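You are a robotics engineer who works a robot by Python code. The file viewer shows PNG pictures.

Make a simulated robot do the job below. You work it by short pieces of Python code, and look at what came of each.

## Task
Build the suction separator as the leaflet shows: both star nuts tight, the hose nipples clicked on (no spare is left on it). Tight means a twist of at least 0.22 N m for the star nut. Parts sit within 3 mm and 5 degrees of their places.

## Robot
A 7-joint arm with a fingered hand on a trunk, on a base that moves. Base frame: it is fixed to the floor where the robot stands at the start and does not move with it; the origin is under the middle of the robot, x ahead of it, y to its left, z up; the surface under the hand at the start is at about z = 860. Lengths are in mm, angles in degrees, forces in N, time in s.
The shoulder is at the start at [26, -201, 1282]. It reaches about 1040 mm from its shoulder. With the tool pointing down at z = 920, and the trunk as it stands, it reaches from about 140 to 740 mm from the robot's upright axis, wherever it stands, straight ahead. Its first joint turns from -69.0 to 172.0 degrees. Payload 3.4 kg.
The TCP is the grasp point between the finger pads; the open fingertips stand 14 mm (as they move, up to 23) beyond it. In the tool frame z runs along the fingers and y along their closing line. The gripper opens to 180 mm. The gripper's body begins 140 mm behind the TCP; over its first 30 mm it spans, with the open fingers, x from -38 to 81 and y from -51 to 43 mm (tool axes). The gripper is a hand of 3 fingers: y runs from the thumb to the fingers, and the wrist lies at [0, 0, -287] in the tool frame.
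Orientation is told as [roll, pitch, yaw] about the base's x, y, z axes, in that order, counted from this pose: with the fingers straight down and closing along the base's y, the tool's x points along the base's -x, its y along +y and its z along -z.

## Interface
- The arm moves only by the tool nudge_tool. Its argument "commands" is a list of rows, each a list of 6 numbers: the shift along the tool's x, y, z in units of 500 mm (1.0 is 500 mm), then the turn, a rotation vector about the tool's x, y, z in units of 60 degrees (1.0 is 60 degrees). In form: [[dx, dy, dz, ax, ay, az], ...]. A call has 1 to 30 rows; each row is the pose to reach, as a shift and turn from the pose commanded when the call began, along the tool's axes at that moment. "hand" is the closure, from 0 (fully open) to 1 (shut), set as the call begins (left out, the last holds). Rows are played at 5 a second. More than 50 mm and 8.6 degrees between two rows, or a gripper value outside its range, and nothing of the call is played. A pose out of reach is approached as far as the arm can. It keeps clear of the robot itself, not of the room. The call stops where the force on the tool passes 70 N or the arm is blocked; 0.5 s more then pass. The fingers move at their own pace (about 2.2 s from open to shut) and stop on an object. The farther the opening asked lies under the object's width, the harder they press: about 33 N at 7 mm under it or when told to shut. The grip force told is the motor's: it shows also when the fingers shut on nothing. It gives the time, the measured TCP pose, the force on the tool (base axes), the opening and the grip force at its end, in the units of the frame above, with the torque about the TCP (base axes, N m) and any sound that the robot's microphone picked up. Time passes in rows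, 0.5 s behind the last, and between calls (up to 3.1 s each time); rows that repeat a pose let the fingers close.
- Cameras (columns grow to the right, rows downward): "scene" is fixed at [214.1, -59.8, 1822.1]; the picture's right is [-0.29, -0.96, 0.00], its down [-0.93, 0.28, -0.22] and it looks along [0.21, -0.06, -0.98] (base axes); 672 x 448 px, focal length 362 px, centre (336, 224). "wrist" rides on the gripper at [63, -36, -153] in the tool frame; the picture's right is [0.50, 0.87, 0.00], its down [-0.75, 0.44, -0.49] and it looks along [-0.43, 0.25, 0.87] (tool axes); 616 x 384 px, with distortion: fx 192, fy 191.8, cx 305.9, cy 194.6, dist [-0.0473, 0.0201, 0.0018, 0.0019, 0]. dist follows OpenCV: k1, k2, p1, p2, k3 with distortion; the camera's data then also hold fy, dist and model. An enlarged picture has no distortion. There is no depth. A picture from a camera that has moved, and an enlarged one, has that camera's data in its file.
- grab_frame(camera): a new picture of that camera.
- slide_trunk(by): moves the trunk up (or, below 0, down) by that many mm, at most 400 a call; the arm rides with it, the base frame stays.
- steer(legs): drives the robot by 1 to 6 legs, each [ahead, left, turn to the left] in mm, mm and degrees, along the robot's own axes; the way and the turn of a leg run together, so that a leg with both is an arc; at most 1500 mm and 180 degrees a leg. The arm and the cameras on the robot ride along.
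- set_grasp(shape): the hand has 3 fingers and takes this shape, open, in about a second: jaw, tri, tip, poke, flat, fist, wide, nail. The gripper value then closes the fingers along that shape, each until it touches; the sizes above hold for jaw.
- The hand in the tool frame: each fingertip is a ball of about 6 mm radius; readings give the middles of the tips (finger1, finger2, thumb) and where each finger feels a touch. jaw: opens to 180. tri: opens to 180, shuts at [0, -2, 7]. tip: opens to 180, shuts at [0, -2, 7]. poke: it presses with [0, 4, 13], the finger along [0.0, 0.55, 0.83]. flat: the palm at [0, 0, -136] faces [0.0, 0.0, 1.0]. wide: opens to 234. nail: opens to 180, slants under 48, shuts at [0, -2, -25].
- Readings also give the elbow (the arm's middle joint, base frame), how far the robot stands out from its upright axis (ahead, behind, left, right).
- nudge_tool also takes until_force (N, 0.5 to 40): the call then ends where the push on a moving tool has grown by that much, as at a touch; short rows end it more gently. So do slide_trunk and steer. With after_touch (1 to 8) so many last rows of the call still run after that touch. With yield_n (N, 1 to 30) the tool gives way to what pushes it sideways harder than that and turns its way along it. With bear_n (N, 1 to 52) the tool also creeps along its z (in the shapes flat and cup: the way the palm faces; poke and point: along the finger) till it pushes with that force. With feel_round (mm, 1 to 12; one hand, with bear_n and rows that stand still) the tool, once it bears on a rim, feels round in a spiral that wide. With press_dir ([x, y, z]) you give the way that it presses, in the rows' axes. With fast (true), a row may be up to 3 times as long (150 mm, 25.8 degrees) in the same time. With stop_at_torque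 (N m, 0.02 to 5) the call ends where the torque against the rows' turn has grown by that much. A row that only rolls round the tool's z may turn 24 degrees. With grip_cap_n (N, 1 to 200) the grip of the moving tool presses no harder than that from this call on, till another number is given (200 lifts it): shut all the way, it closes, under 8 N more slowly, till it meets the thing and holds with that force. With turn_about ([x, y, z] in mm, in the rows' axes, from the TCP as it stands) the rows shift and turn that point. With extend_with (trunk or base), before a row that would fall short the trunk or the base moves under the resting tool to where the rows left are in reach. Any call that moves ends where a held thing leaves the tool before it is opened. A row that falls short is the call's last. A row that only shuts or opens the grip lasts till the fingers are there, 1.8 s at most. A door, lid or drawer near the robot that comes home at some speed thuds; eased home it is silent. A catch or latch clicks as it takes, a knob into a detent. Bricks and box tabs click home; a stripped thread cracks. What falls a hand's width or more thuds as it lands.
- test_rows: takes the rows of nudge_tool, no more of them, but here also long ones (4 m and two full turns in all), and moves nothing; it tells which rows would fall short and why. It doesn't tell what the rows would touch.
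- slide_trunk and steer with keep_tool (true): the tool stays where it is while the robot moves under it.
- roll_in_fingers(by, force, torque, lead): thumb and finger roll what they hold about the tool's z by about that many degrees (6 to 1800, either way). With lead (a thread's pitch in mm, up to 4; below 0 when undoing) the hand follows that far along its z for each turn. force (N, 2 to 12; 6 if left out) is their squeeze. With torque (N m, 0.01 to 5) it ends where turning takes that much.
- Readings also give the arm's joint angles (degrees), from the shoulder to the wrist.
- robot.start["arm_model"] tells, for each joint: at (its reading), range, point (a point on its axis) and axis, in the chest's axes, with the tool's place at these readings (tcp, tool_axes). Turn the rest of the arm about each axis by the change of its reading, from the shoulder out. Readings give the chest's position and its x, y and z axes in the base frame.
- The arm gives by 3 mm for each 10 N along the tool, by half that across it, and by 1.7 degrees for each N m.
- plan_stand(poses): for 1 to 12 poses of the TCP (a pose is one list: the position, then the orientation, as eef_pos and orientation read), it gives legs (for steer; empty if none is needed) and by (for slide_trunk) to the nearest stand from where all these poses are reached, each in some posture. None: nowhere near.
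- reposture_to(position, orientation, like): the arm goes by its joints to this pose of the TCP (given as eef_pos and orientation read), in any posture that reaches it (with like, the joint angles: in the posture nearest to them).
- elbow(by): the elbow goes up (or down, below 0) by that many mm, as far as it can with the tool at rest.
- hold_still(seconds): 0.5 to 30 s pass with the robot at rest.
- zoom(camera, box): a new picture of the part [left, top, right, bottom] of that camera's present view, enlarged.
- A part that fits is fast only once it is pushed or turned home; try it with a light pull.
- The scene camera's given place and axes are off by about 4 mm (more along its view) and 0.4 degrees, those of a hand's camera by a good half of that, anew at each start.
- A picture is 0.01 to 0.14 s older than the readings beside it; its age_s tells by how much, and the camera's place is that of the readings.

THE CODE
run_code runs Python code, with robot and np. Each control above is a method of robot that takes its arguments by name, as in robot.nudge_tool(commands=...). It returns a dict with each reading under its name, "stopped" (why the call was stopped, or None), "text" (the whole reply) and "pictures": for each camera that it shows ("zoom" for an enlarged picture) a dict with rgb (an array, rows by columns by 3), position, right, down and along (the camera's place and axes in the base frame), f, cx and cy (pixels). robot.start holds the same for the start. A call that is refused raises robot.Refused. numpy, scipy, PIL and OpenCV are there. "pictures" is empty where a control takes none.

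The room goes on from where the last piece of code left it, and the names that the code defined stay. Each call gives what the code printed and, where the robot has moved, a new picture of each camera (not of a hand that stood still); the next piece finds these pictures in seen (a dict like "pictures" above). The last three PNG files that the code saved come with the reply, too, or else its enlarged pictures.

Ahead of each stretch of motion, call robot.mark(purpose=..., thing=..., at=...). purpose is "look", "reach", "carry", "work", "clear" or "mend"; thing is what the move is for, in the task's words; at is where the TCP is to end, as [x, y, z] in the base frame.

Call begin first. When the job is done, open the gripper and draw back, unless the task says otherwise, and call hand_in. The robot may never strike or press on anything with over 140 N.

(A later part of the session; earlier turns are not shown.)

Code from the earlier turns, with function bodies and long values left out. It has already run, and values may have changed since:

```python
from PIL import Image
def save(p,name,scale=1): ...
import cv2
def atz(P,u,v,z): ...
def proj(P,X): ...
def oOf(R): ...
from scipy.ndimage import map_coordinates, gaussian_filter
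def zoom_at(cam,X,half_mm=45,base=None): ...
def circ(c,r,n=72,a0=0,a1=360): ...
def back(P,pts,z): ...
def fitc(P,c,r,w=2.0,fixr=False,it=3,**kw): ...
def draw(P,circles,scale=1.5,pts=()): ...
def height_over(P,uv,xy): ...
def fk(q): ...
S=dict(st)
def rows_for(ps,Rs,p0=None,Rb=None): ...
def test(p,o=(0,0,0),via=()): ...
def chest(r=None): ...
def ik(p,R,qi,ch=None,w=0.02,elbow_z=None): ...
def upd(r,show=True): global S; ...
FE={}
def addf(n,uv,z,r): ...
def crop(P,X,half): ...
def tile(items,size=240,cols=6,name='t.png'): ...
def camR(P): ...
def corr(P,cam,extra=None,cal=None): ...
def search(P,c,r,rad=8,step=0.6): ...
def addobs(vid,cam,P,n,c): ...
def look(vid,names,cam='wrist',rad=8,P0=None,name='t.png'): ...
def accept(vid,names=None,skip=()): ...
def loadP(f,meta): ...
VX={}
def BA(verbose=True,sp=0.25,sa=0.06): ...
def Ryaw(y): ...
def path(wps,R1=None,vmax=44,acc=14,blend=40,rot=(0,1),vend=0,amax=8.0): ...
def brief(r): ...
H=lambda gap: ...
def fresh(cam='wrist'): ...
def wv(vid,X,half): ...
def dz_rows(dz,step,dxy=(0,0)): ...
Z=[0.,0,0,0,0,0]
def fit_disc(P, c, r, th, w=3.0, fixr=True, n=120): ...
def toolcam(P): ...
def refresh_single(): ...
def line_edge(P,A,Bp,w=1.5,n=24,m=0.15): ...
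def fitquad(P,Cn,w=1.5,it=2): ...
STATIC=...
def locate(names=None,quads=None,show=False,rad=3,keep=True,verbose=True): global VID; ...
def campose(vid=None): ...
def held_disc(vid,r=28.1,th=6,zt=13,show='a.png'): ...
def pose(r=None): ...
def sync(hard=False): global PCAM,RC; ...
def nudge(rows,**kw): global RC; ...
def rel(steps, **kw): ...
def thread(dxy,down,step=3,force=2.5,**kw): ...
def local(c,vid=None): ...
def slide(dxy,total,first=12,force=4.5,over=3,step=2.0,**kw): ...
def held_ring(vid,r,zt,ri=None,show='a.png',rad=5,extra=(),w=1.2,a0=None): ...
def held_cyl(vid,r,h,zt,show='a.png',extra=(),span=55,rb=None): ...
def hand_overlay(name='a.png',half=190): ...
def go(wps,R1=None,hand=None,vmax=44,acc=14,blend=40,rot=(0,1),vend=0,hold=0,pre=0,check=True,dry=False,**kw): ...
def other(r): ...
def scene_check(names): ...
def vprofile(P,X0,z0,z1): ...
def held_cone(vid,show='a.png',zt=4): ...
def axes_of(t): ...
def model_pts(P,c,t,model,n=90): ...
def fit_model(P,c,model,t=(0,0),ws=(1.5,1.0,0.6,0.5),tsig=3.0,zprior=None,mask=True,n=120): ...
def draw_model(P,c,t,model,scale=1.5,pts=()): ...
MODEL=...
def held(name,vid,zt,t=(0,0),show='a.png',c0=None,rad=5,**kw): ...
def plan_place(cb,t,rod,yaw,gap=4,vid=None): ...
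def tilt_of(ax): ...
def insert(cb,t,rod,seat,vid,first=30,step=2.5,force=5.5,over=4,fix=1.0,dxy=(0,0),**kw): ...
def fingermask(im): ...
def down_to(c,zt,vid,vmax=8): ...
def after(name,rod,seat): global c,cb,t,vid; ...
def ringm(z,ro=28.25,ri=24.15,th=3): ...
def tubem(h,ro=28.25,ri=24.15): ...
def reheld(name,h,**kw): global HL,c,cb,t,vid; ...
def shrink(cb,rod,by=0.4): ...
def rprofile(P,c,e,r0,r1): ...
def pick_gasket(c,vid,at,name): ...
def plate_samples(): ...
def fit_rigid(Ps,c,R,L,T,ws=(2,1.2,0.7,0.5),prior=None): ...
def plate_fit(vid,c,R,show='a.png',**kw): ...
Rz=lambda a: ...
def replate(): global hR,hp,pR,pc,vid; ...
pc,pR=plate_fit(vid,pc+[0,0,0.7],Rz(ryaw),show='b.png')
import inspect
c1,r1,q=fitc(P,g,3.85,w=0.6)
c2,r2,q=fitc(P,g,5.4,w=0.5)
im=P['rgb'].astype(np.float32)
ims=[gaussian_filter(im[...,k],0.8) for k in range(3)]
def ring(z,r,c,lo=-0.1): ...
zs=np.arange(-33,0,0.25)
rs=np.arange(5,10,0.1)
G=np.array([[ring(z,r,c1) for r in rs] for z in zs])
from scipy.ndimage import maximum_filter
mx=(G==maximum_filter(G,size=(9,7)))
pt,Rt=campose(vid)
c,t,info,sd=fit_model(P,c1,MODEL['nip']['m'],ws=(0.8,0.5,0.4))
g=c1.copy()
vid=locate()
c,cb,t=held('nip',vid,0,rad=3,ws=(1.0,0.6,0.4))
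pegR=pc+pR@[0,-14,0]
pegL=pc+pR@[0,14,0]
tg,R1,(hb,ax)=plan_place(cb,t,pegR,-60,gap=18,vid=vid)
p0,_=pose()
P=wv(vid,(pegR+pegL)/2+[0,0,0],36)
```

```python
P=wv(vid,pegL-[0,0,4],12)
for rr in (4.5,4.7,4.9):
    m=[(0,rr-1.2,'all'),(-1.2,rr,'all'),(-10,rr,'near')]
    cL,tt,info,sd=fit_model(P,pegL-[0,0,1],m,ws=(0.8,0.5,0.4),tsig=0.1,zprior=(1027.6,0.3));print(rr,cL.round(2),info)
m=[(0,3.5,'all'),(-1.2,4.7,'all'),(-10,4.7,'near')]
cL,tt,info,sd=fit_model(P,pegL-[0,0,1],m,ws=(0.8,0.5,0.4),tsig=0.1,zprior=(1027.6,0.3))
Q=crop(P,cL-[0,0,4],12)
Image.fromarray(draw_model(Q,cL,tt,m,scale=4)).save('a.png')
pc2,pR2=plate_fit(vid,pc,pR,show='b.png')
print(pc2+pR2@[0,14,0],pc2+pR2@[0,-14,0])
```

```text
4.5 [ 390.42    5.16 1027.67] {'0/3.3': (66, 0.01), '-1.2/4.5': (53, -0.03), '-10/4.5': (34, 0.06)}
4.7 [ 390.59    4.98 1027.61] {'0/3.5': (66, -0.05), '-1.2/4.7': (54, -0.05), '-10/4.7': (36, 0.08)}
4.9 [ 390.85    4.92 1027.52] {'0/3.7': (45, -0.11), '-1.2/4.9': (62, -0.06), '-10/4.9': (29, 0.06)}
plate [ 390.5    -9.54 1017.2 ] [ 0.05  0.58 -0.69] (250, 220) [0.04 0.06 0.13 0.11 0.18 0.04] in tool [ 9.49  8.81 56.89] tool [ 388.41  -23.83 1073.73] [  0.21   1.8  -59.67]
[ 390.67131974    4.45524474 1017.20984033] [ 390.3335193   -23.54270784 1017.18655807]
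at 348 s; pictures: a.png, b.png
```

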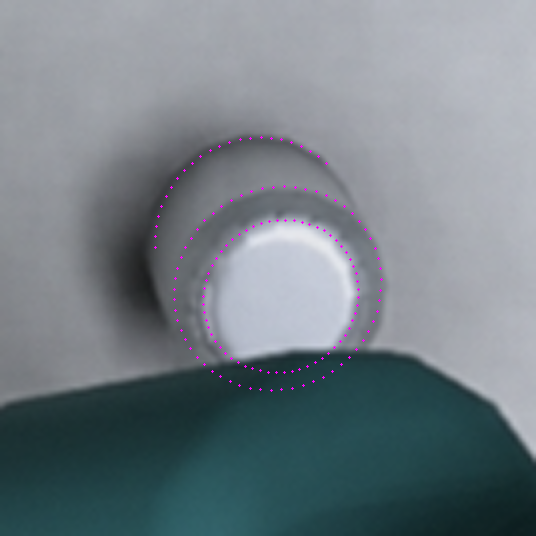

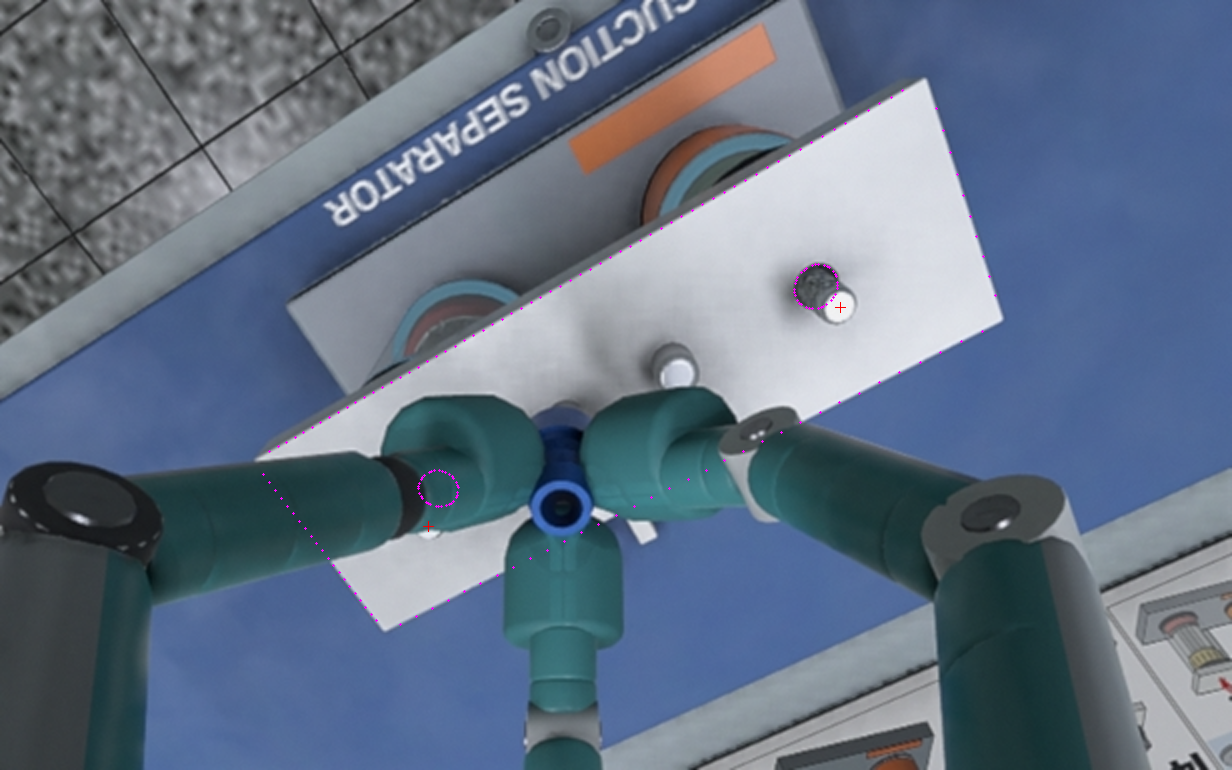

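```python
pegL=np.array([390.55,4.85,1027.6]);pegR=np.array([390.25,-23.3,1027.6])
tg,R1,(hb,ax)=plan_place(cb,t,pegR,-60,gap=3,vid=vid)
pt,Rt=campose(vid);p0,_=pose();d=tg-pt;print(d,oOf(R1))
go([p0+[d[0],d[1],d[2]*0.5],p0+d],R1,vmax=6,acc=3,blend=3,check=False)
reheld('nip',30,rad=0,ws=(0.8,0.6,0.4));print('offset',(pegR-cb).round(2))
```

```text
[  3.57935205  -0.04296891 -15.6778404 ] [  0.71953996   0.64903326 -60.        ]
349.2 | [394.0, -24.6, 1056.4] | [0.8, 0.7, -60.0] | [0.1, 0.2, 0.8] | [0.01, 0.01, 0.0] | 9.4 | 14.0 | [[4.8, 7.4, 5.8], [-3.7, -9.1, 3.6], [-0.9, -6.3, 5.2]] | [81.7, 64.5, -72.1, 135.5, 94.1, -98.8, 40.6] | [178.9, -320.1, 1286.0]
   > touch: [[3.3, 5.2, 4.6], -, -]
   > joints allow a turn about the tool's z of: [130.0, -210.0]
w59 [-1.05  0.79  0.73  0.04 -0.1   0.08] {'rodL': 0.8, 'nipL': 0.2, 'lab0': 0.6, 'lab1': 0.4, 'lab2': 0.5, 'lab3': 0.1}
nip top [ 4.45 -2.1  -8.87] [ 389.55  -21.48 1066.05] bot [ 389.39  -23.71 1036.13] tilt [-4.26  0.3 ] sd [0.54 0.25 1.27 0.31 0.46] {'0/3.92': (35, -0.01), '0/5.47': (13, 0.04), '-18.25/9.1': (8, -0.08), '-29.5/9.08': (11, 0.06)} tool [ 393.64  -24.13 1057.15] [  0.72   0.69 -60.01]
offset [ 0.86  0.41 -8.53]
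at 349 s; pictures: scene, wrist, a.png
```

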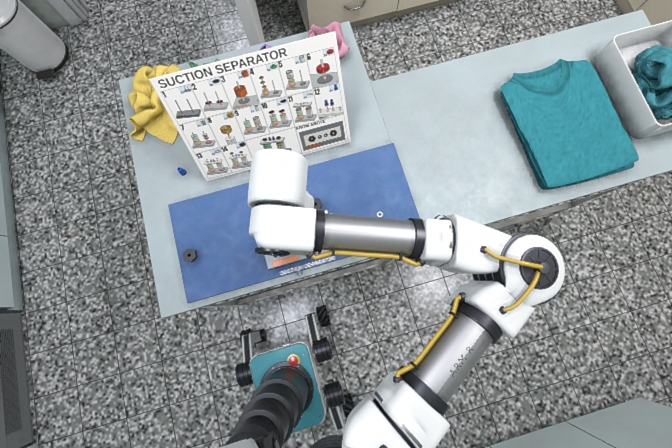

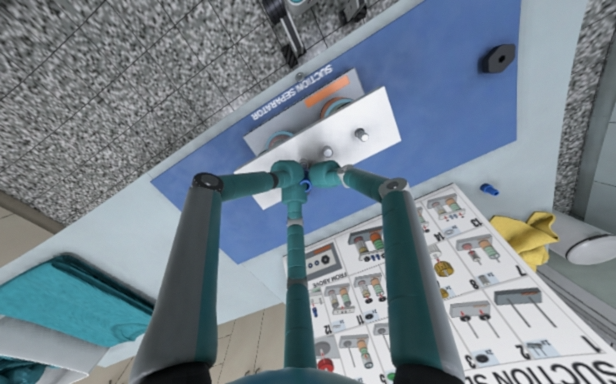

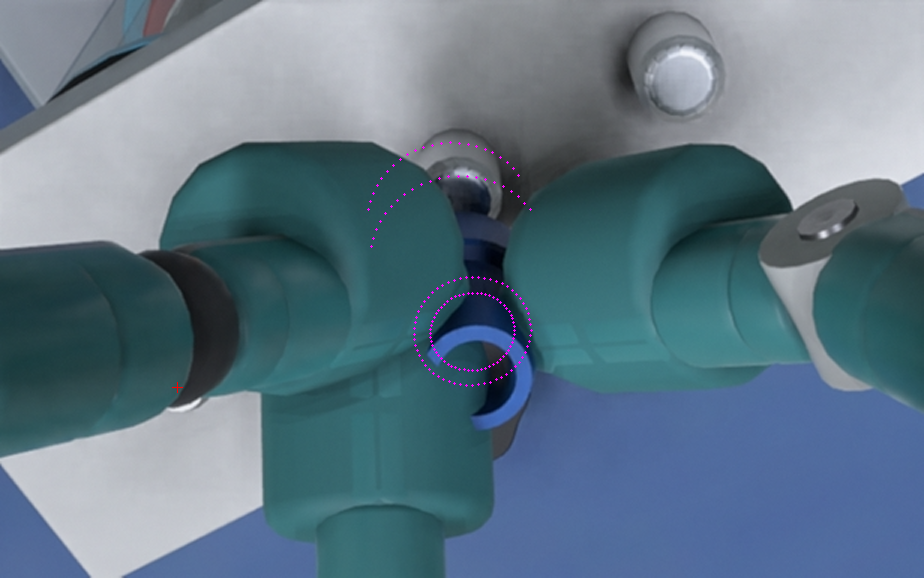

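```python
print(S['text'])
pt,Rt=campose(vid)
P=wv(vid,pt+Rt@[0,-3,8],18);save(P,'b.png',2)
c0=pt+Rt@[1,-5,-3]
c0=search(P,c0,5.47,rad=6,step=0.3);print(local(c0,vid))
best=[]
for tx in (-10,-5,0,5,10):
  for ty in (-10,-5,0,5,10):
    try:
        c_,t_,info,sd=fit_model(P,c0,MODEL['nip']['m'],t=(tx,ty),ws=(1.0,0.6,0.4),tsig=6)
        best.append((sum(v[0] for v in info.values()),c_,t_,info,sd))
    except Exception as e:pass
best.sort(key=lambda b:-b[0])
for b in best[:5]:print(b[0],local(b[1],vid).round(2),b[2].round(1),b[3],b[4].round(2))
Image.fromarray(draw_model(P,best[0][1],best[0][2],MODEL['nip']['m'],scale=2)).save('a.png')
```

```text
t: 349.2
eef_pos: [394.0, -24.6, 1056.4]
orientation: [0.8, 0.7, -60.0]
contact_force: [0.1, 0.2, 0.8]
torque: [0.01, 0.01, 0.0]
finger_gap: 9.4
grip_force: 14.0
shape: jaw
fingertips: [[4.8, 7.4, 5.8], [-3.7, -9.1, 3.6], [-0.9, -6.3, 5.2]]
touch: [[3.3, 5.2, 4.6], -, -]
joint angles: [81.7, 64.5, -72.1, 135.5, 94.1, -98.8, 40.6]
elbow: [178.9, -320.1, 1286.0]
joints allow a turn about the tool's z of: [130.0, -210.0]
trunk travel left (down, up): [-410.0, 133.0]
robot x, y, heading: [-36.7, 214.4, -0.3]
stands out: [481.0, 279.0, 268.0, 614.0]
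chest position: [-28.3, 208.9, 1304.6]
chest axes: [[0.9999, -0.0012, -0.014], [0.0013, 1.0, 0.0049], [0.014, -0.0049, 0.9999]]
[-2.77804254 -0.25276953 -2.98594789]
85 [-6.4   3.1   5.86] [8.  3.6] {'0/3.92': (18, 0.04), '0/5.47': (44, 0.0), '-18.25/9.1': (7, 0.01), '-29.5/9.08': (16, 0.0)} [0.56 0.26 1.22 0.4  0.46]
79 [-1.73  0.1  -4.7 ] [11.3  4.1] {'0/3.92': (19, 0.08), '0/5.47': (41, -0.01), '-18.25/9.1': (5, 0.12), '-29.5/9.08': (14, -0.05)} [0.53 0.24 1.17 0.34 0.45]
77 [-1.28 -0.2  -6.4 ] [ 9.5 10. ] {'0/3.92': (14, 0.16), '0/5.47': (45, -0.01), '-18.25/9.1': (1, 0.07), '-29.5/9.08': (17, -0.03)} [0.58 0.26 1.26 0.36 0.56]
73 [-4.16  1.9   2.3 ] [16.2 -9.5] {'0/3.92': (30, 0.04), '0/5.47': (37, -0.02), '-18.25/9.1': (5, -0.0), '-29.5/9.08': (1, -0.18)} [0.45 0.23 1.   1.71 0.55]
72 [-1.55  0.15 -4.54] [ 0.5 -0.3] {'0/3.92': (24, 0.04), '0/5.47': (29, -0.06), '-18.25/9.1': (8, 0.14), '-29.5/9.08': (11, -0.09)} [0.65 0.3  1.48 0.42 0.49]
at 349 s; pictures: b.png, a.png
```

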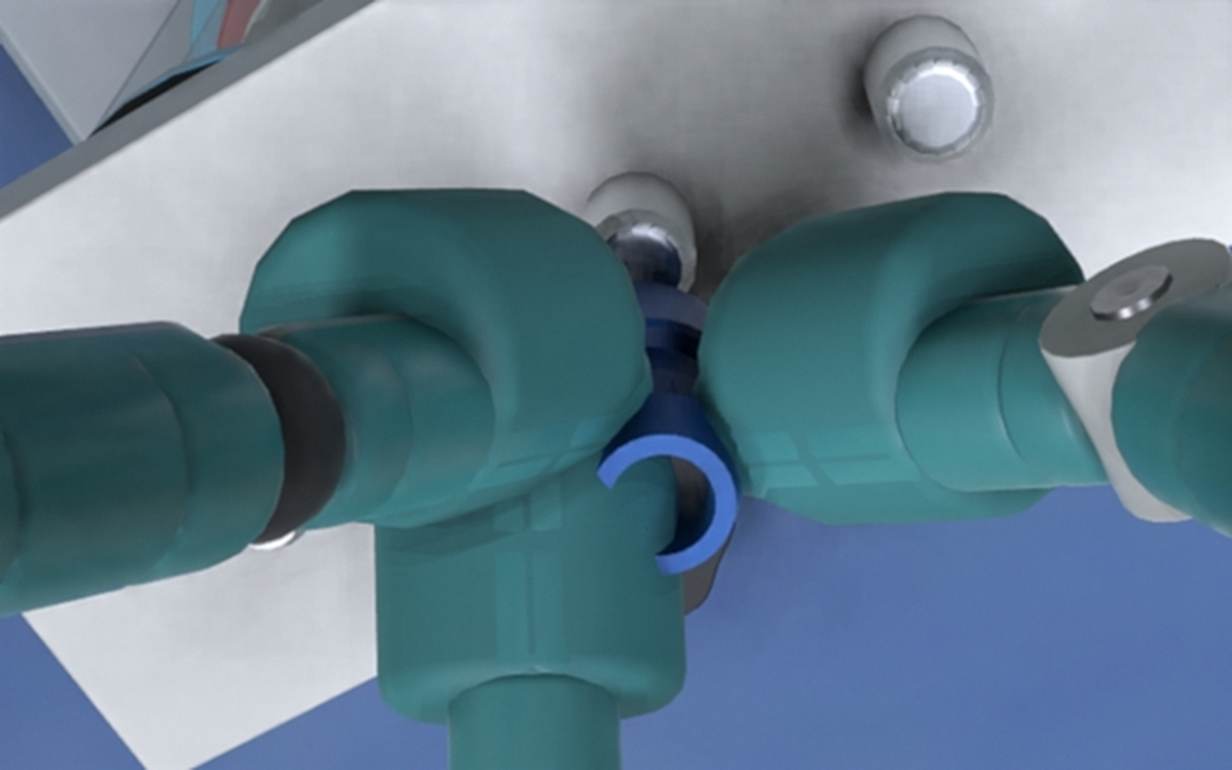

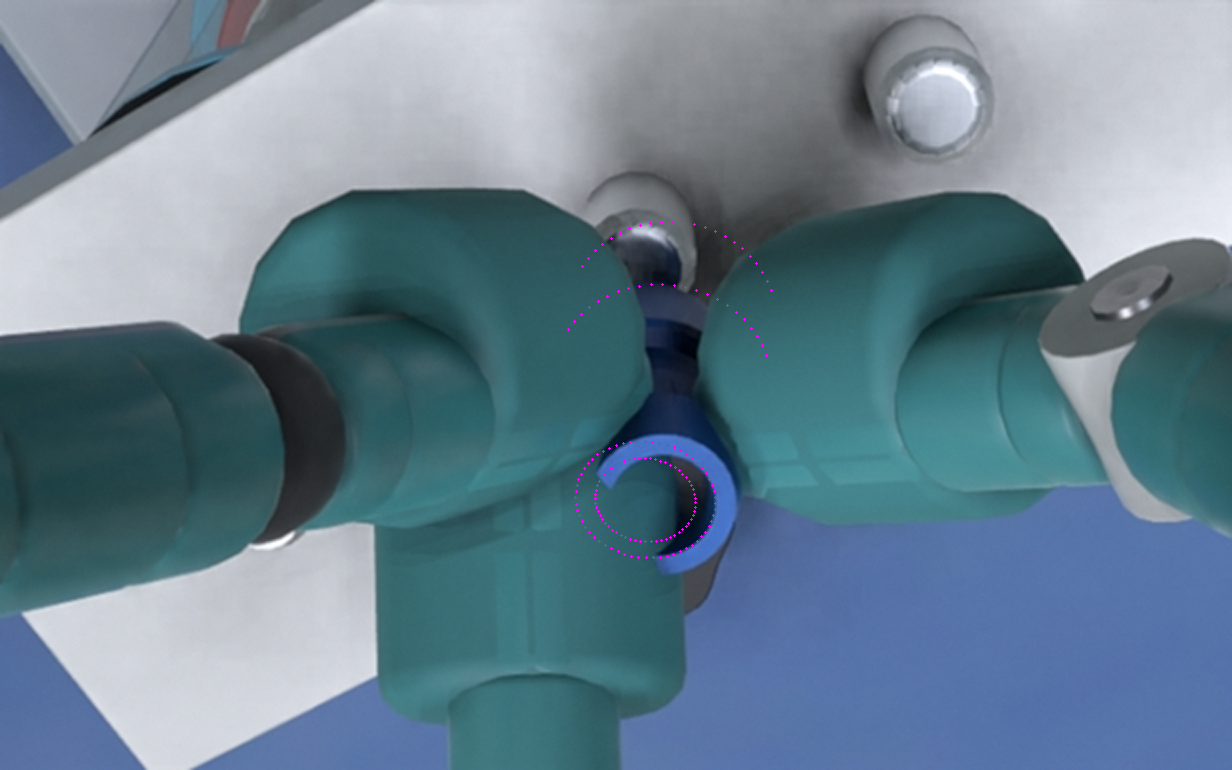

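```python
rgb=P['rgb'].astype(float)
# bright blue top ring
msk=(rgb[...,2]>150)&(rgb[...,0]<110)&(rgb[...,2]-rgb[...,1]>55)
sub=np.zeros_like(msk);sub[205:295,292:375]=True
Image.fromarray(np.uint8(cv2.resize(rgb[120:310,260:400],None,fx=5,fy=5,interpolation=cv2.INTER_CUBIC).clip(0,255)**0.8*3)).save('b.png')
uv0=np.array([668/2-.25,504/2-.25])
res=[]
for z in np.arange(-12,6,1.0):
    c0=atz(P,uv0,(pt+Rt@[0,0,z])[2]) if True else None
    for tx,ty in ((0,0),(3,5),(5,-3),(-3,-5),(-5,3),(4,6),(-4,-6),(6,9)):
        try:
            c_,t_,info,sd=fit_model(P,c0,MODEL['nip']['m'],t=(tx,ty),ws=(0.8,0.5,0.4),tsig=6,mask=False)
            res.append((sum(v[0] for v in info.values()),c_,t_,info,sd))
        except Exception as e:pass
res.sort(key=lambda b:-b[0])
for b in res[:6]:print(b[0],local(b[1],vid).round(2),b[2].round(1),b[3],b[4].round(2))
Image.fromarray(draw_model(P,res[0][1],res[0][2],MODEL['nip']['m'],scale=2)).save('a.png')
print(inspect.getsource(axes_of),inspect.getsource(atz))
```

```text
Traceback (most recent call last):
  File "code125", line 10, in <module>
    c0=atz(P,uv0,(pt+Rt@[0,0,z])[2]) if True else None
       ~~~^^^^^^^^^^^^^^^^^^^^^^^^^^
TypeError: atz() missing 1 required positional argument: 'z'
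at 349 s; pictures: b.png
```

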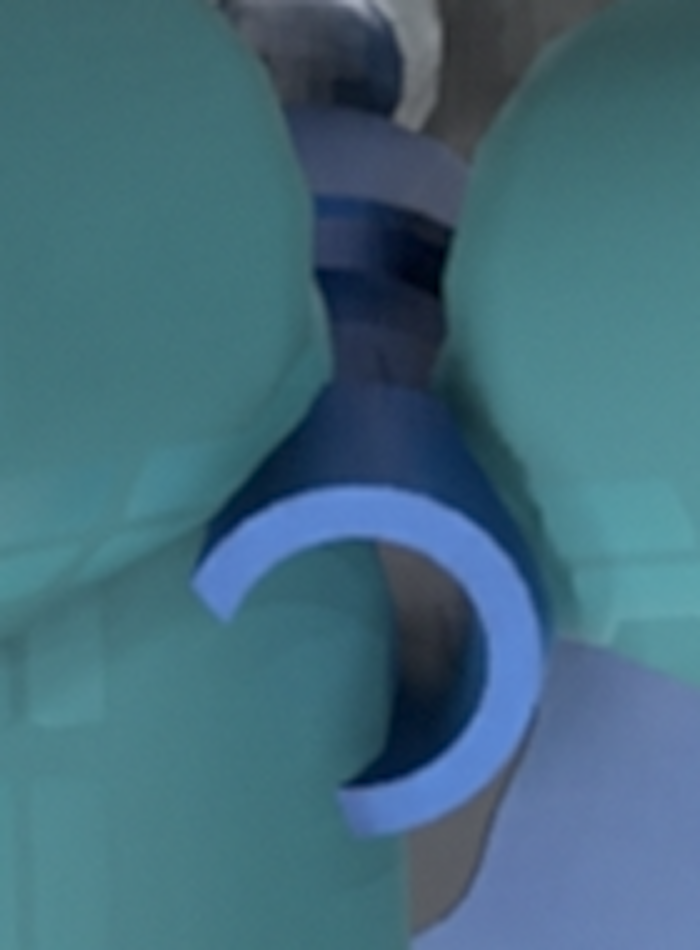

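```python
res=[]
for z in np.arange(-14,4,1.5):
    c0=np.array(atz(P,uv0[0],uv0[1],(pt+Rt@[0,0,z])[2]))
    for tx,ty in ((0,0),(3,5),(5,-3),(-3,-5),(-5,3),(6,9),(-6,-9)):
        try:
            c_,t_,info,sd=fit_model(P,c0,MODEL['nip']['m'],t=(tx,ty),ws=(0.8,0.5,0.4),tsig=6,mask=False)
            res.append((sum(v[0] for v in info.values()),c_,t_,info,sd))
        except Exception as e:pass
res.sort(key=lambda b:-b[0])
for b in res[:8]:print(b[0],local(b[1],vid).round(2),b[2].round(1),b[3],b[4].round(2),(b[1]+axes_of(b[2])@[0,0,-30]).round(2))
Image.fromarray(draw_model(P,res[0][1],res[0][2],MODEL['nip']['m'],scale=2)).save('a.png')
```

```text
198 [-1.9   2.01 -3.63] [-5.6 -4.8] {'0/3.92': (90, -0.0), '0/5.47': (82, 0.0), '-18.25/9.1': (11, 0.02), '-29.5/9.08': (15, -0.02)} [0.26 0.13 0.6  0.45 0.4 ] [ 398.82  -27.76 1031.03]
198 [-1.8   1.94 -3.88] [-5.8 -4.6] {'0/3.92': (90, -0.0), '0/5.47': (82, -0.0), '-18.25/9.1': (11, 0.03), '-29.5/9.08': (15, -0.02)} [0.26 0.13 0.6  0.44 0.43] [ 398.61  -27.8  1031.28]
197 [-1.82  1.95 -3.82] [-5.7 -4.7] {'0/3.92': (90, -0.0), '0/5.47': (82, -0.0), '-18.25/9.1': (11, 0.03), '-29.5/9.08': (14, -0.01)} [0.26 0.13 0.6  0.45 0.42] [ 398.66  -27.77 1031.22]
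197 [-1.78  1.93 -3.92] [-5.8 -4.6] {'0/3.92': (90, -0.0), '0/5.47': (82, -0.0), '-18.25/9.1': (11, 0.02), '-29.5/9.08': (14, -0.0)} [0.26 0.13 0.6  0.44 0.43] [ 398.56  -27.83 1031.33]
197 [-1.82  1.96 -3.81] [-5.7 -4.6] {'0/3.92': (89, -0.0), '0/5.47': (82, -0.0), '-18.25/9.1': (11, 0.01), '-29.5/9.08': (15, -0.02)} [0.27 0.13 0.6  0.39 0.39] [ 398.64  -27.79 1031.21]
196 [-1.8   1.95 -3.86] [-5.8 -4.6] {'0/3.92': (89, -0.0), '0/5.47': (82, -0.0), '-18.25/9.1': (11, 0.02), '-29.5/9.08': (14, -0.01)} [0.27 0.13 0.62 0.44 0.44] [ 398.59  -27.81 1031.26]
196 [-1.81  1.95 -3.86] [-5.8 -4.6] {'0/3.92': (89, -0.0), '0/5.47': (82, -0.0), '-18.25/9.1': (11, 0.02), '-29.5/9.08': (14, -0.01)} [0.27 0.13 0.62 0.43 0.44] [ 398.59  -27.81 1031.26]
196 [-1.8   1.94 -3.87] [-5.8 -4.5] {'0/3.92': (89, -0.0), '0/5.47': (82, -0.0), '-18.25/9.1': (11, 0.01), '-29.5/9.08': (14, -0.0)} [0.27 0.13 0.62 0.44 0.45] [ 398.57  -27.82 1031.27]
at 349 s; pictures: a.png
```

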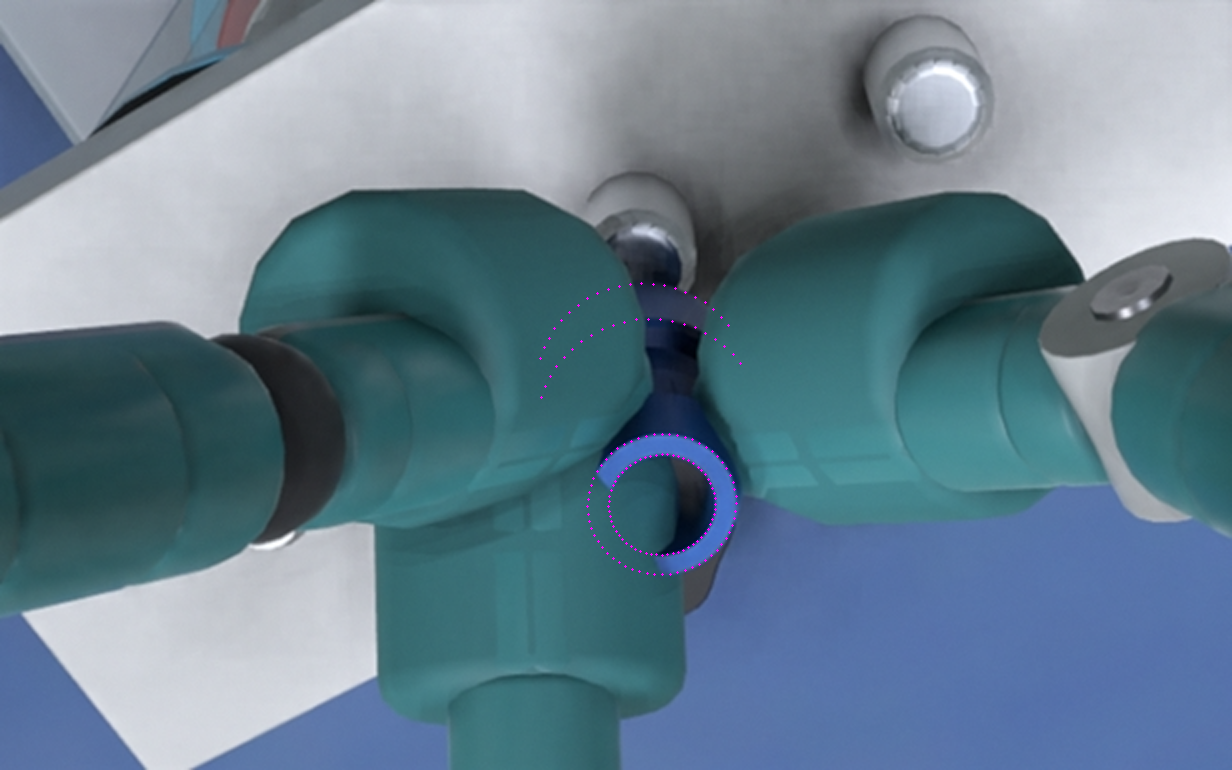

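```python
c,t=res[1][1],res[1][2];cb=c+axes_of(t)@[0,0,-30]
tg,R1,(hb,ax)=plan_place(cb,t,pegR,-60,gap=3,vid=vid)
pt,Rt=campose(vid);p0,_=pose();d=tg-pt;print(d,oOf(R1))
robot.mark(purpose='mend',thing='hose nipple',at=[float(x) for x in tg])
go([p0+d],R1,vmax=8,acc=5,check=False,grip_cap_n=7)
def nipfit(c0=None,t0=None,show='a.png',zs=(-3,0,3),dts=(0,),name='nip'):
    global P
    pt,Rt=campose(vid)
    if c0 is None:c0=pt+Rt@(hb+30*ax);t0=tilt_of(Rt@ax)
    P=wv(vid,c0-[0,0,10],18);out=[]
    ray=c0-P['position'];ray/=np.linalg.norm(ray)
    for z in zs:
        c1=search(P,c0+z*ray,4.7,rad=6,step=0.4)
        # bright ring search
        gq=np.arange(-7,7.1,0.35);D=np.stack(np.meshgrid(gq,gq,[0.]),-1).reshape(-1,3);cc=c0+z*ray
        B=gaussian_filter(P['rgb'][...,2].astype(float)-0.7*P['rgb'][...,0]-0.3*P['rgb'][...,1]+0.5*P['rgb'][...,2],0.8)
        def sm(r):
            a=proj(P,circ(cc,r,32)[None]+D[:,None]);return map_coordinates(B,[a[...,1],a[...,0]],order=1,mode='nearest')
        sc=np.clip(np.minimum(sm(4.7)-sm(3.2),sm(4.7)-sm(6.2)),0,40).mean(1);c1=cc+D[sc.argmax()]
        for dx in (-6,-3,0,3,6):
            for dy in (-6,-3,0,3,6):
                try:
                    c_,t_,info,sd=fit_model(P,c1,MODEL[name]['m'],t=np.array(t0)+[dx,dy],ws=(0.8,0.5,0.4),tsig=6,mask=False)
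                    out.append((sum(v[0] for v in info.values()),c_,t_,info,sd))
                except Exception:pass
    out.sort(key=lambda b:-b[0])
    for b in out[:4]:print(b[0],local(b[1],vid).round(2),b[2].round(1),[v[0] for v in b[3].values()],(b[1]+axes_of(b[2])@[0,0,-30]).round(2))
    if show:Image.fromarray(draw_model(P,out[0][1],out[0][2],MODEL[name]['m'],scale=2,pts=[pegR,pegL])).save(show)
    c,t=out[0][1],out[0][2];return c,c+axes_of(t)@[0,0,-30],t
vid=locate();c,cb,t=nipfit();print('offset',(pegR-cb).round(2))
```

```text
[-6.26794854  1.86597427 -0.13071706] [ -0.37405708   7.9610423  -60.        ]
350.5 | [388.7, -22.8, 1057.2] | [0.2, 7.1, -60.1] | [-0.6, -0.4, -0.3] | [0.0, -0.02, 0.01] | 0.1 | 4.7 | [[7.2, 3.8, 7.6], [-5.1, 1.7, 8.2], [0.7, -5.8, 7.5]] | [80.9, 66.4, -70.3, 132.4, 99.9, -96.3, 36.6] | [170.9, -327.8, 1285.7]
   > joints allow a turn about the tool's z of: [130.0, -200.0]
   > heard: thud
   > stopped in row 3: the held thing left the tool; the commanded pose is now the measured one
w60 [-0.61  0.    1.14 -0.06 -0.03  0.01] {'rodL': 0.2, 'rodR': 0.5, 'nipL': 0.2, 'lab0': 0.6, 'lab1': 0.4, 'lab2': 0.5, 'lab3': 0.5}
85 [ 0.46  1.35 -4.89] [-3.3  2.1] [35, 35, 4, 11] [ 388.33  -23.6  1033.07]
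85 [ 0.07  1.51 -4.01] [-3.3  2.1] [35, 37, 5, 8] [ 388.65  -23.77 1032.14]
84 [-1.83  2.66  0.48] [-5.8 -2.9] [35, 34, 7, 8] [ 392.91  -25.66 1027.57]
83 [ 1.86  0.61 -8.16] [1.5 2.9] [33, 36, 3, 11] [ 386.79  -20.63 1036.46]
offset [ 1.92  0.3  -5.47]
at 351 s; pictures: scene, wrist, a.png
```

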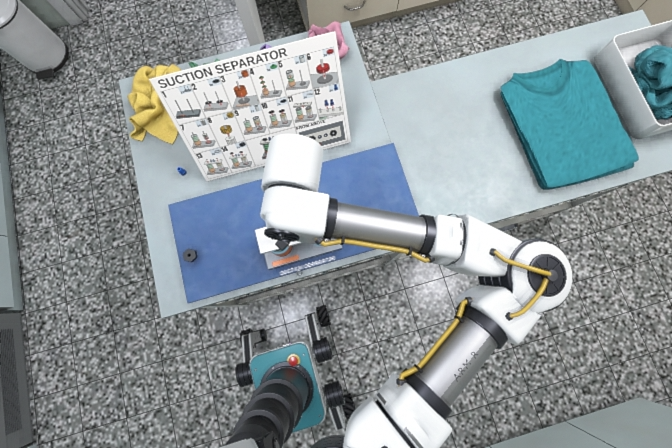

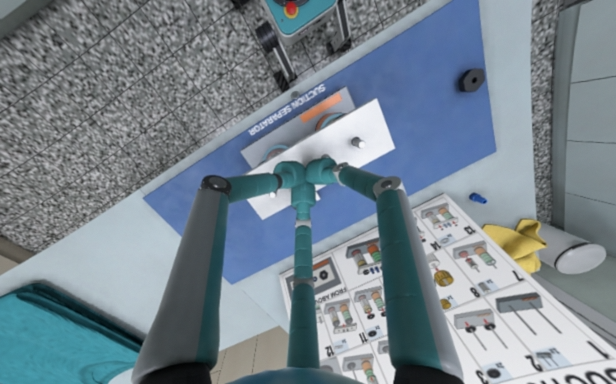

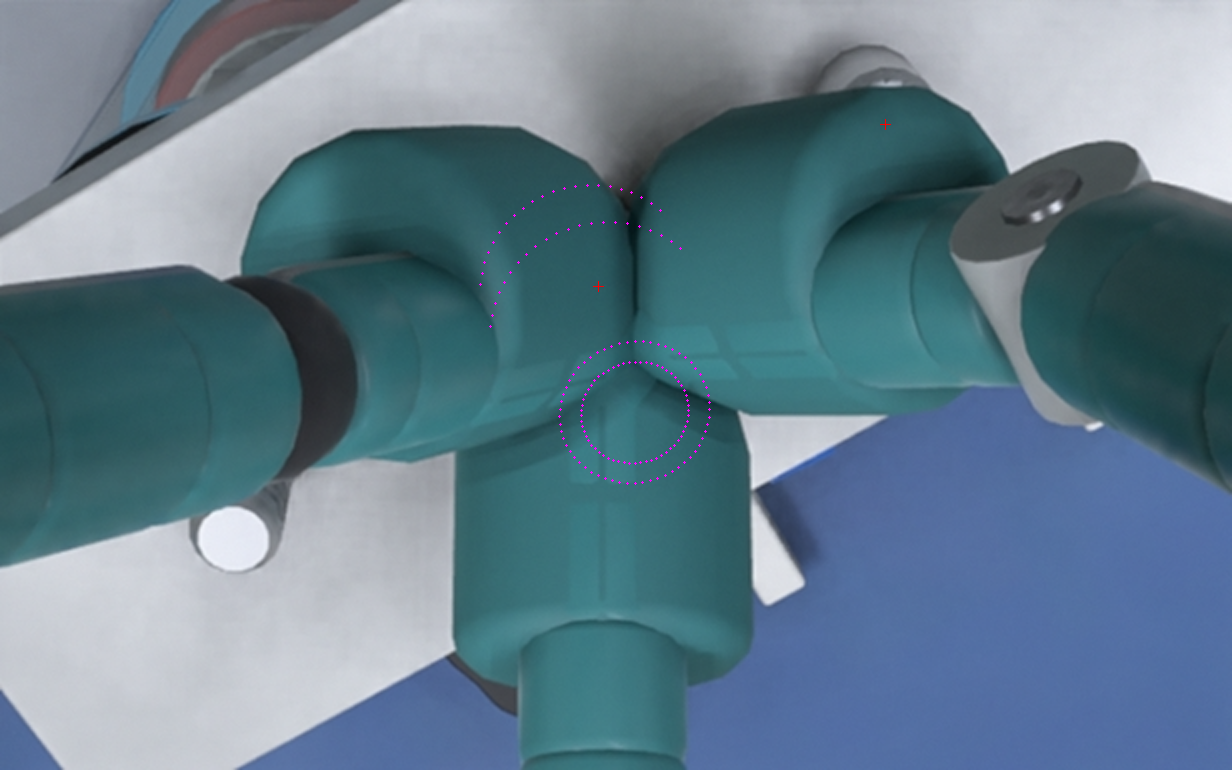

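```python
P=wv(vid,np.array([470,-20,875.]),70);save(P,'a.png',2)
base=corr(fresh('scene'),'scene')
P2=zoom_at('scene',np.array([470,-20,875.]),100,base=base);save(P2,'b.png',1.5)
print(S['text'])
```

```text
t: 350.5
eef_pos: [388.7, -22.8, 1057.2]
orientation: [0.2, 7.1, -60.1]
contact_force: [-0.6, -0.4, -0.3]
torque: [0.0, -0.02, 0.01]
finger_gap: 0.1
grip_force: 4.7
shape: jaw
fingertips: [[7.2, 3.8, 7.6], [-5.1, 1.7, 8.2], [0.7, -5.8, 7.5]]
joint angles: [80.9, 66.4, -70.3, 132.4, 99.9, -96.3, 36.6]
elbow: [170.9, -327.8, 1285.7]
joints allow a turn about the tool's z of: [130.0, -200.0]
trunk travel left (down, up): [-411.0, 131.0]
robot x, y, heading: [-36.7, 214.4, -0.3]
stands out: [490.0, 279.0, 268.0, 622.0]
chest position: [-28.5, 208.8, 1304.6]
chest axes: [[0.9999, -0.0012, -0.0138], [0.0013, 1.0, 0.005], [0.0138, -0.005, 0.9999]]
heard: thud
stopped in row 3: the held thing left the tool; the commanded pose is now the measured one
at 351 s; pictures: a.png, b.png
```

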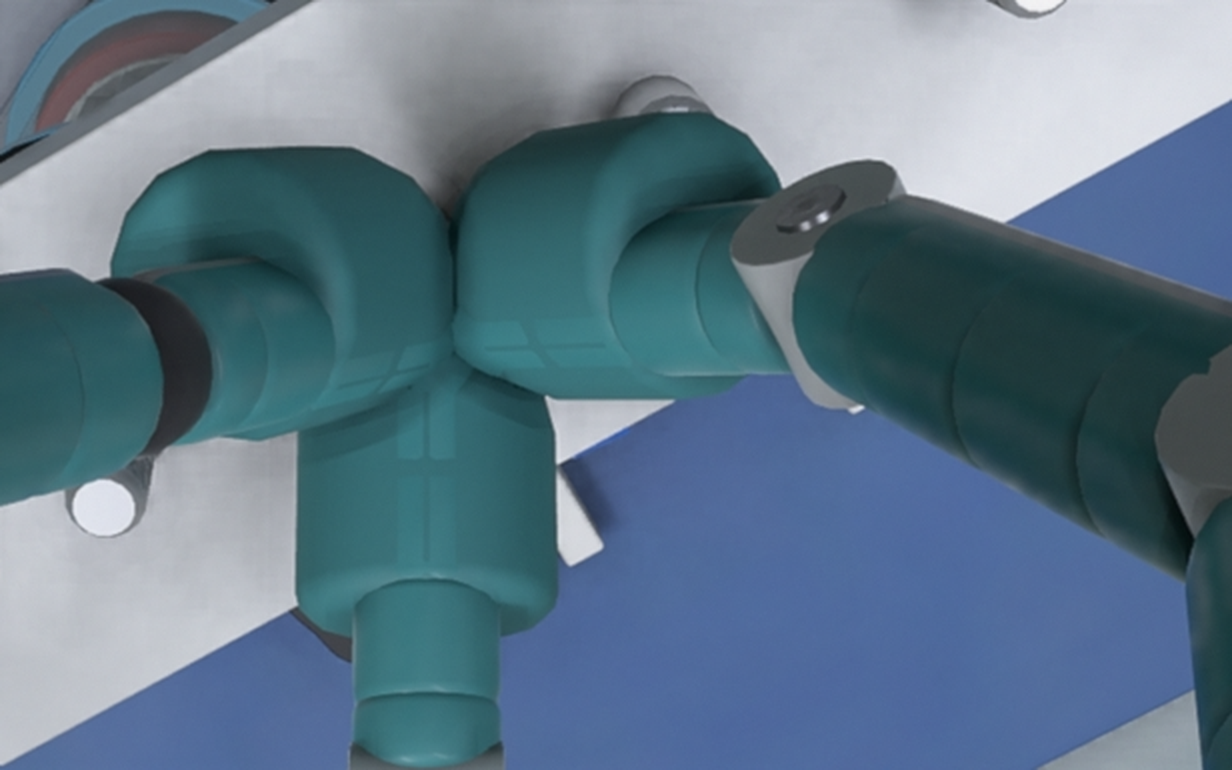

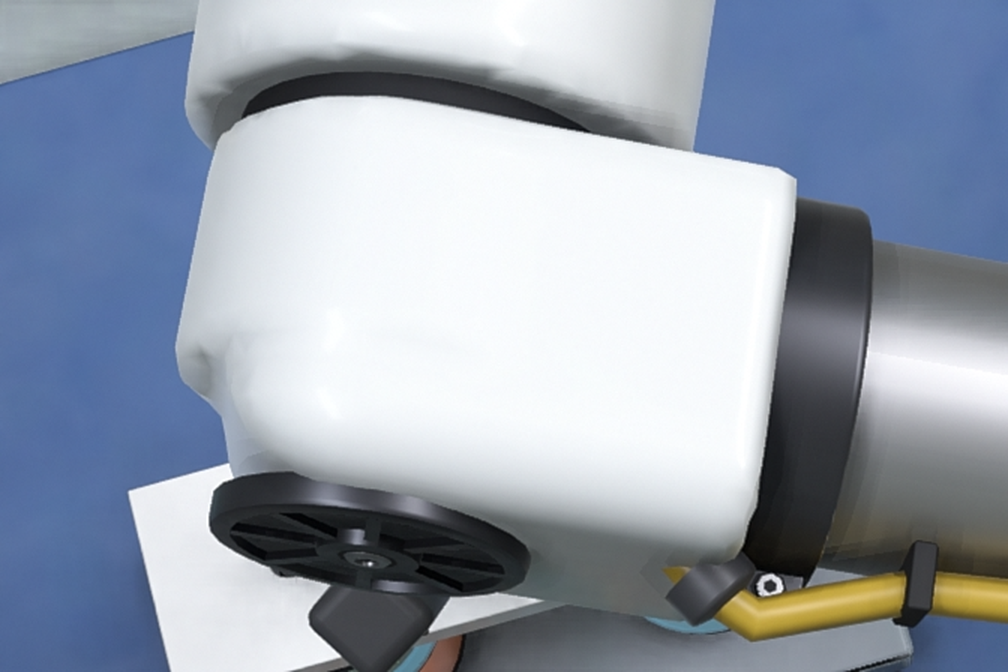

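```python
robot.mark(purpose='mend',thing='hose nipple',at=[490,-25,1060])
go([[430,-24,1068],[490,-25,1060]],Ryaw(-60),hand=H(70),blend=30)
vid=locate()
P=wv(vid,np.array([470,-25,875.]),60);save(P,'a.png',2)
```

```text
352.4 | [489.4, -24.8, 1059.8] | [-0.2, 0.0, -60.2] | [-0.1, 0.0, 0.1] | [0.05, 0.0, 0.02] | 70.2 | 0.1 | [[36.5, 20.3, 6.3], [-35.9, 20.3, 7.6], [0.8, -41.8, 6.5]] | [82.4, 54.2, -72.7, 116.9, 90.3, -101.9, 32.0] | [236.1, -280.0, 1282.6]
   > joints allow a turn about the tool's z of: [140.0, -200.0]
w61 [ 0.32 -0.24 -0.21  0.    0.01  0.09] {'rodL': 0.2, 'rodR': 0.3, 'washR': 0.0, 'nipL': 0.1}
at 352 s; pictures: scene, wrist, a.png
```

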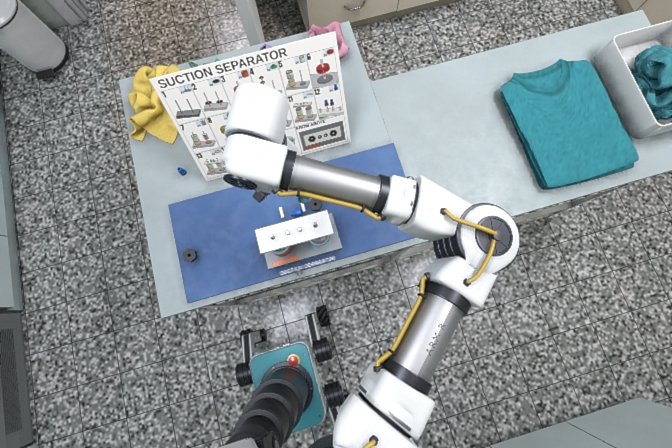

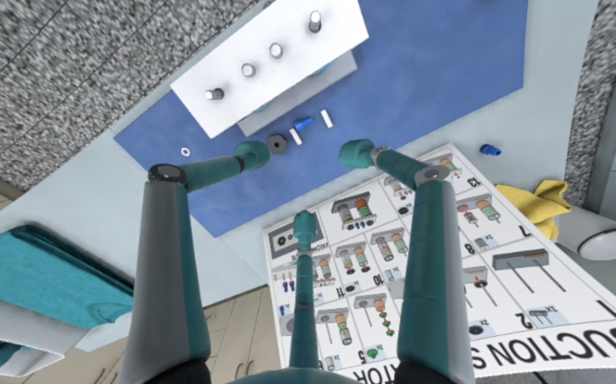

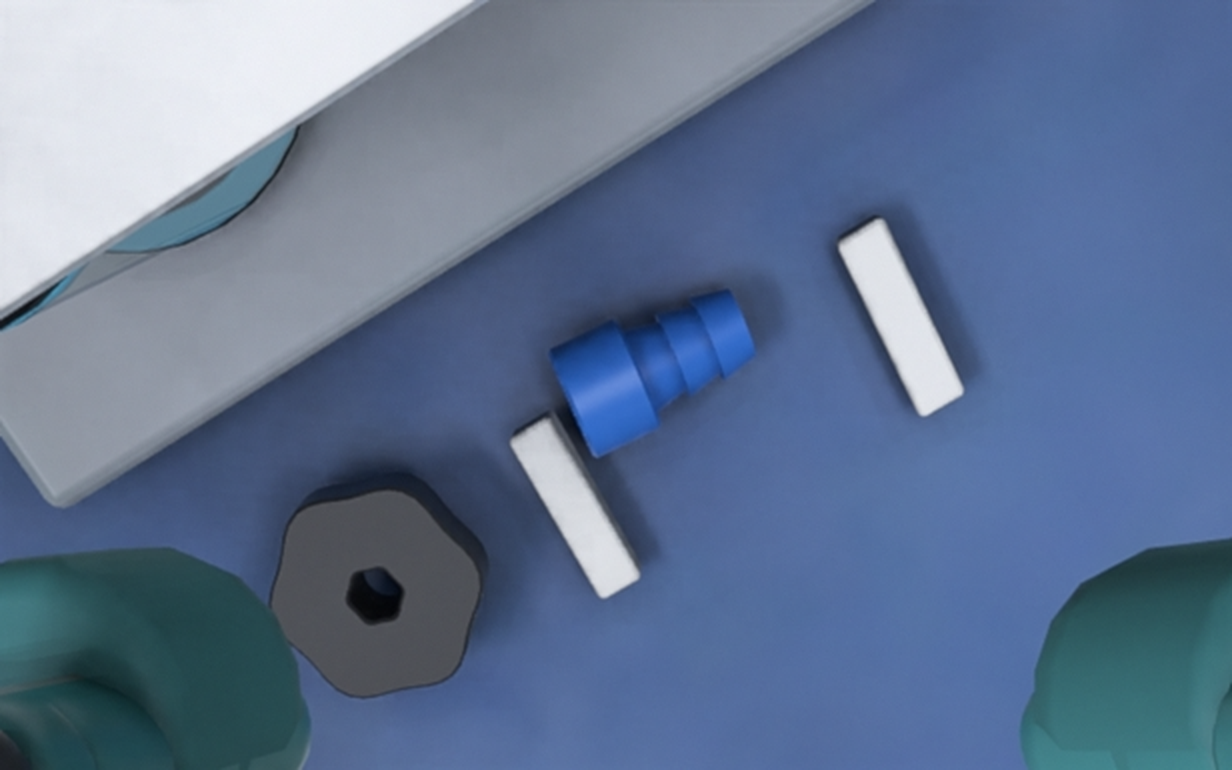

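```python
P=wv(vid,np.array([468,-21,877.]),20);save(P,'a.png',2)
W0=corr(fresh(),'wrist',VX.get(vid))
z1=robot.zoom(camera='wrist',box=[100,100,340,250])['pictures']['zoom'];save(z1,'b.png',2)
z2=robot.zoom(camera='wrist',box=[130,130,490,354])['pictures']['zoom'];save(z2,'c.png',2)
for uv in [(575,402),(742,326)]:
    pass
print(P['f'],P['position'],campose(vid))
for n in ['barL0','barL1','barL2','barL3','nutR']:print(n,FE[n])
```

```text
1119.6 [ 427.06310386   12.44640477 1213.55098787] (array([ 489.75658646,  -25.59352194, 1059.88756973]), array([[-0.49891672,  0.86663378, -0.00529069],
       [ 0.86664878,  0.49891671, -0.00141643],
       [ 0.00141209, -0.00529185, -0.999985  ]]))
barL0 [array([497.6126335 ,  23.014566  , 875.45255927]), 0]
barL1 [array([497.57998624,  15.25218209, 875.45391517]), 0]
barL2 [array([467.96038885,  15.34760382, 875.45259644]), 0]
barL3 [array([467.86973041,  23.14925324, 875.45226682]), 0]
nutR [array([476.15966078, -74.65043575, 885.26419031]), np.float64(4.453081564828783)]
at 352 s; pictures: a.png, b.png, c.png
```

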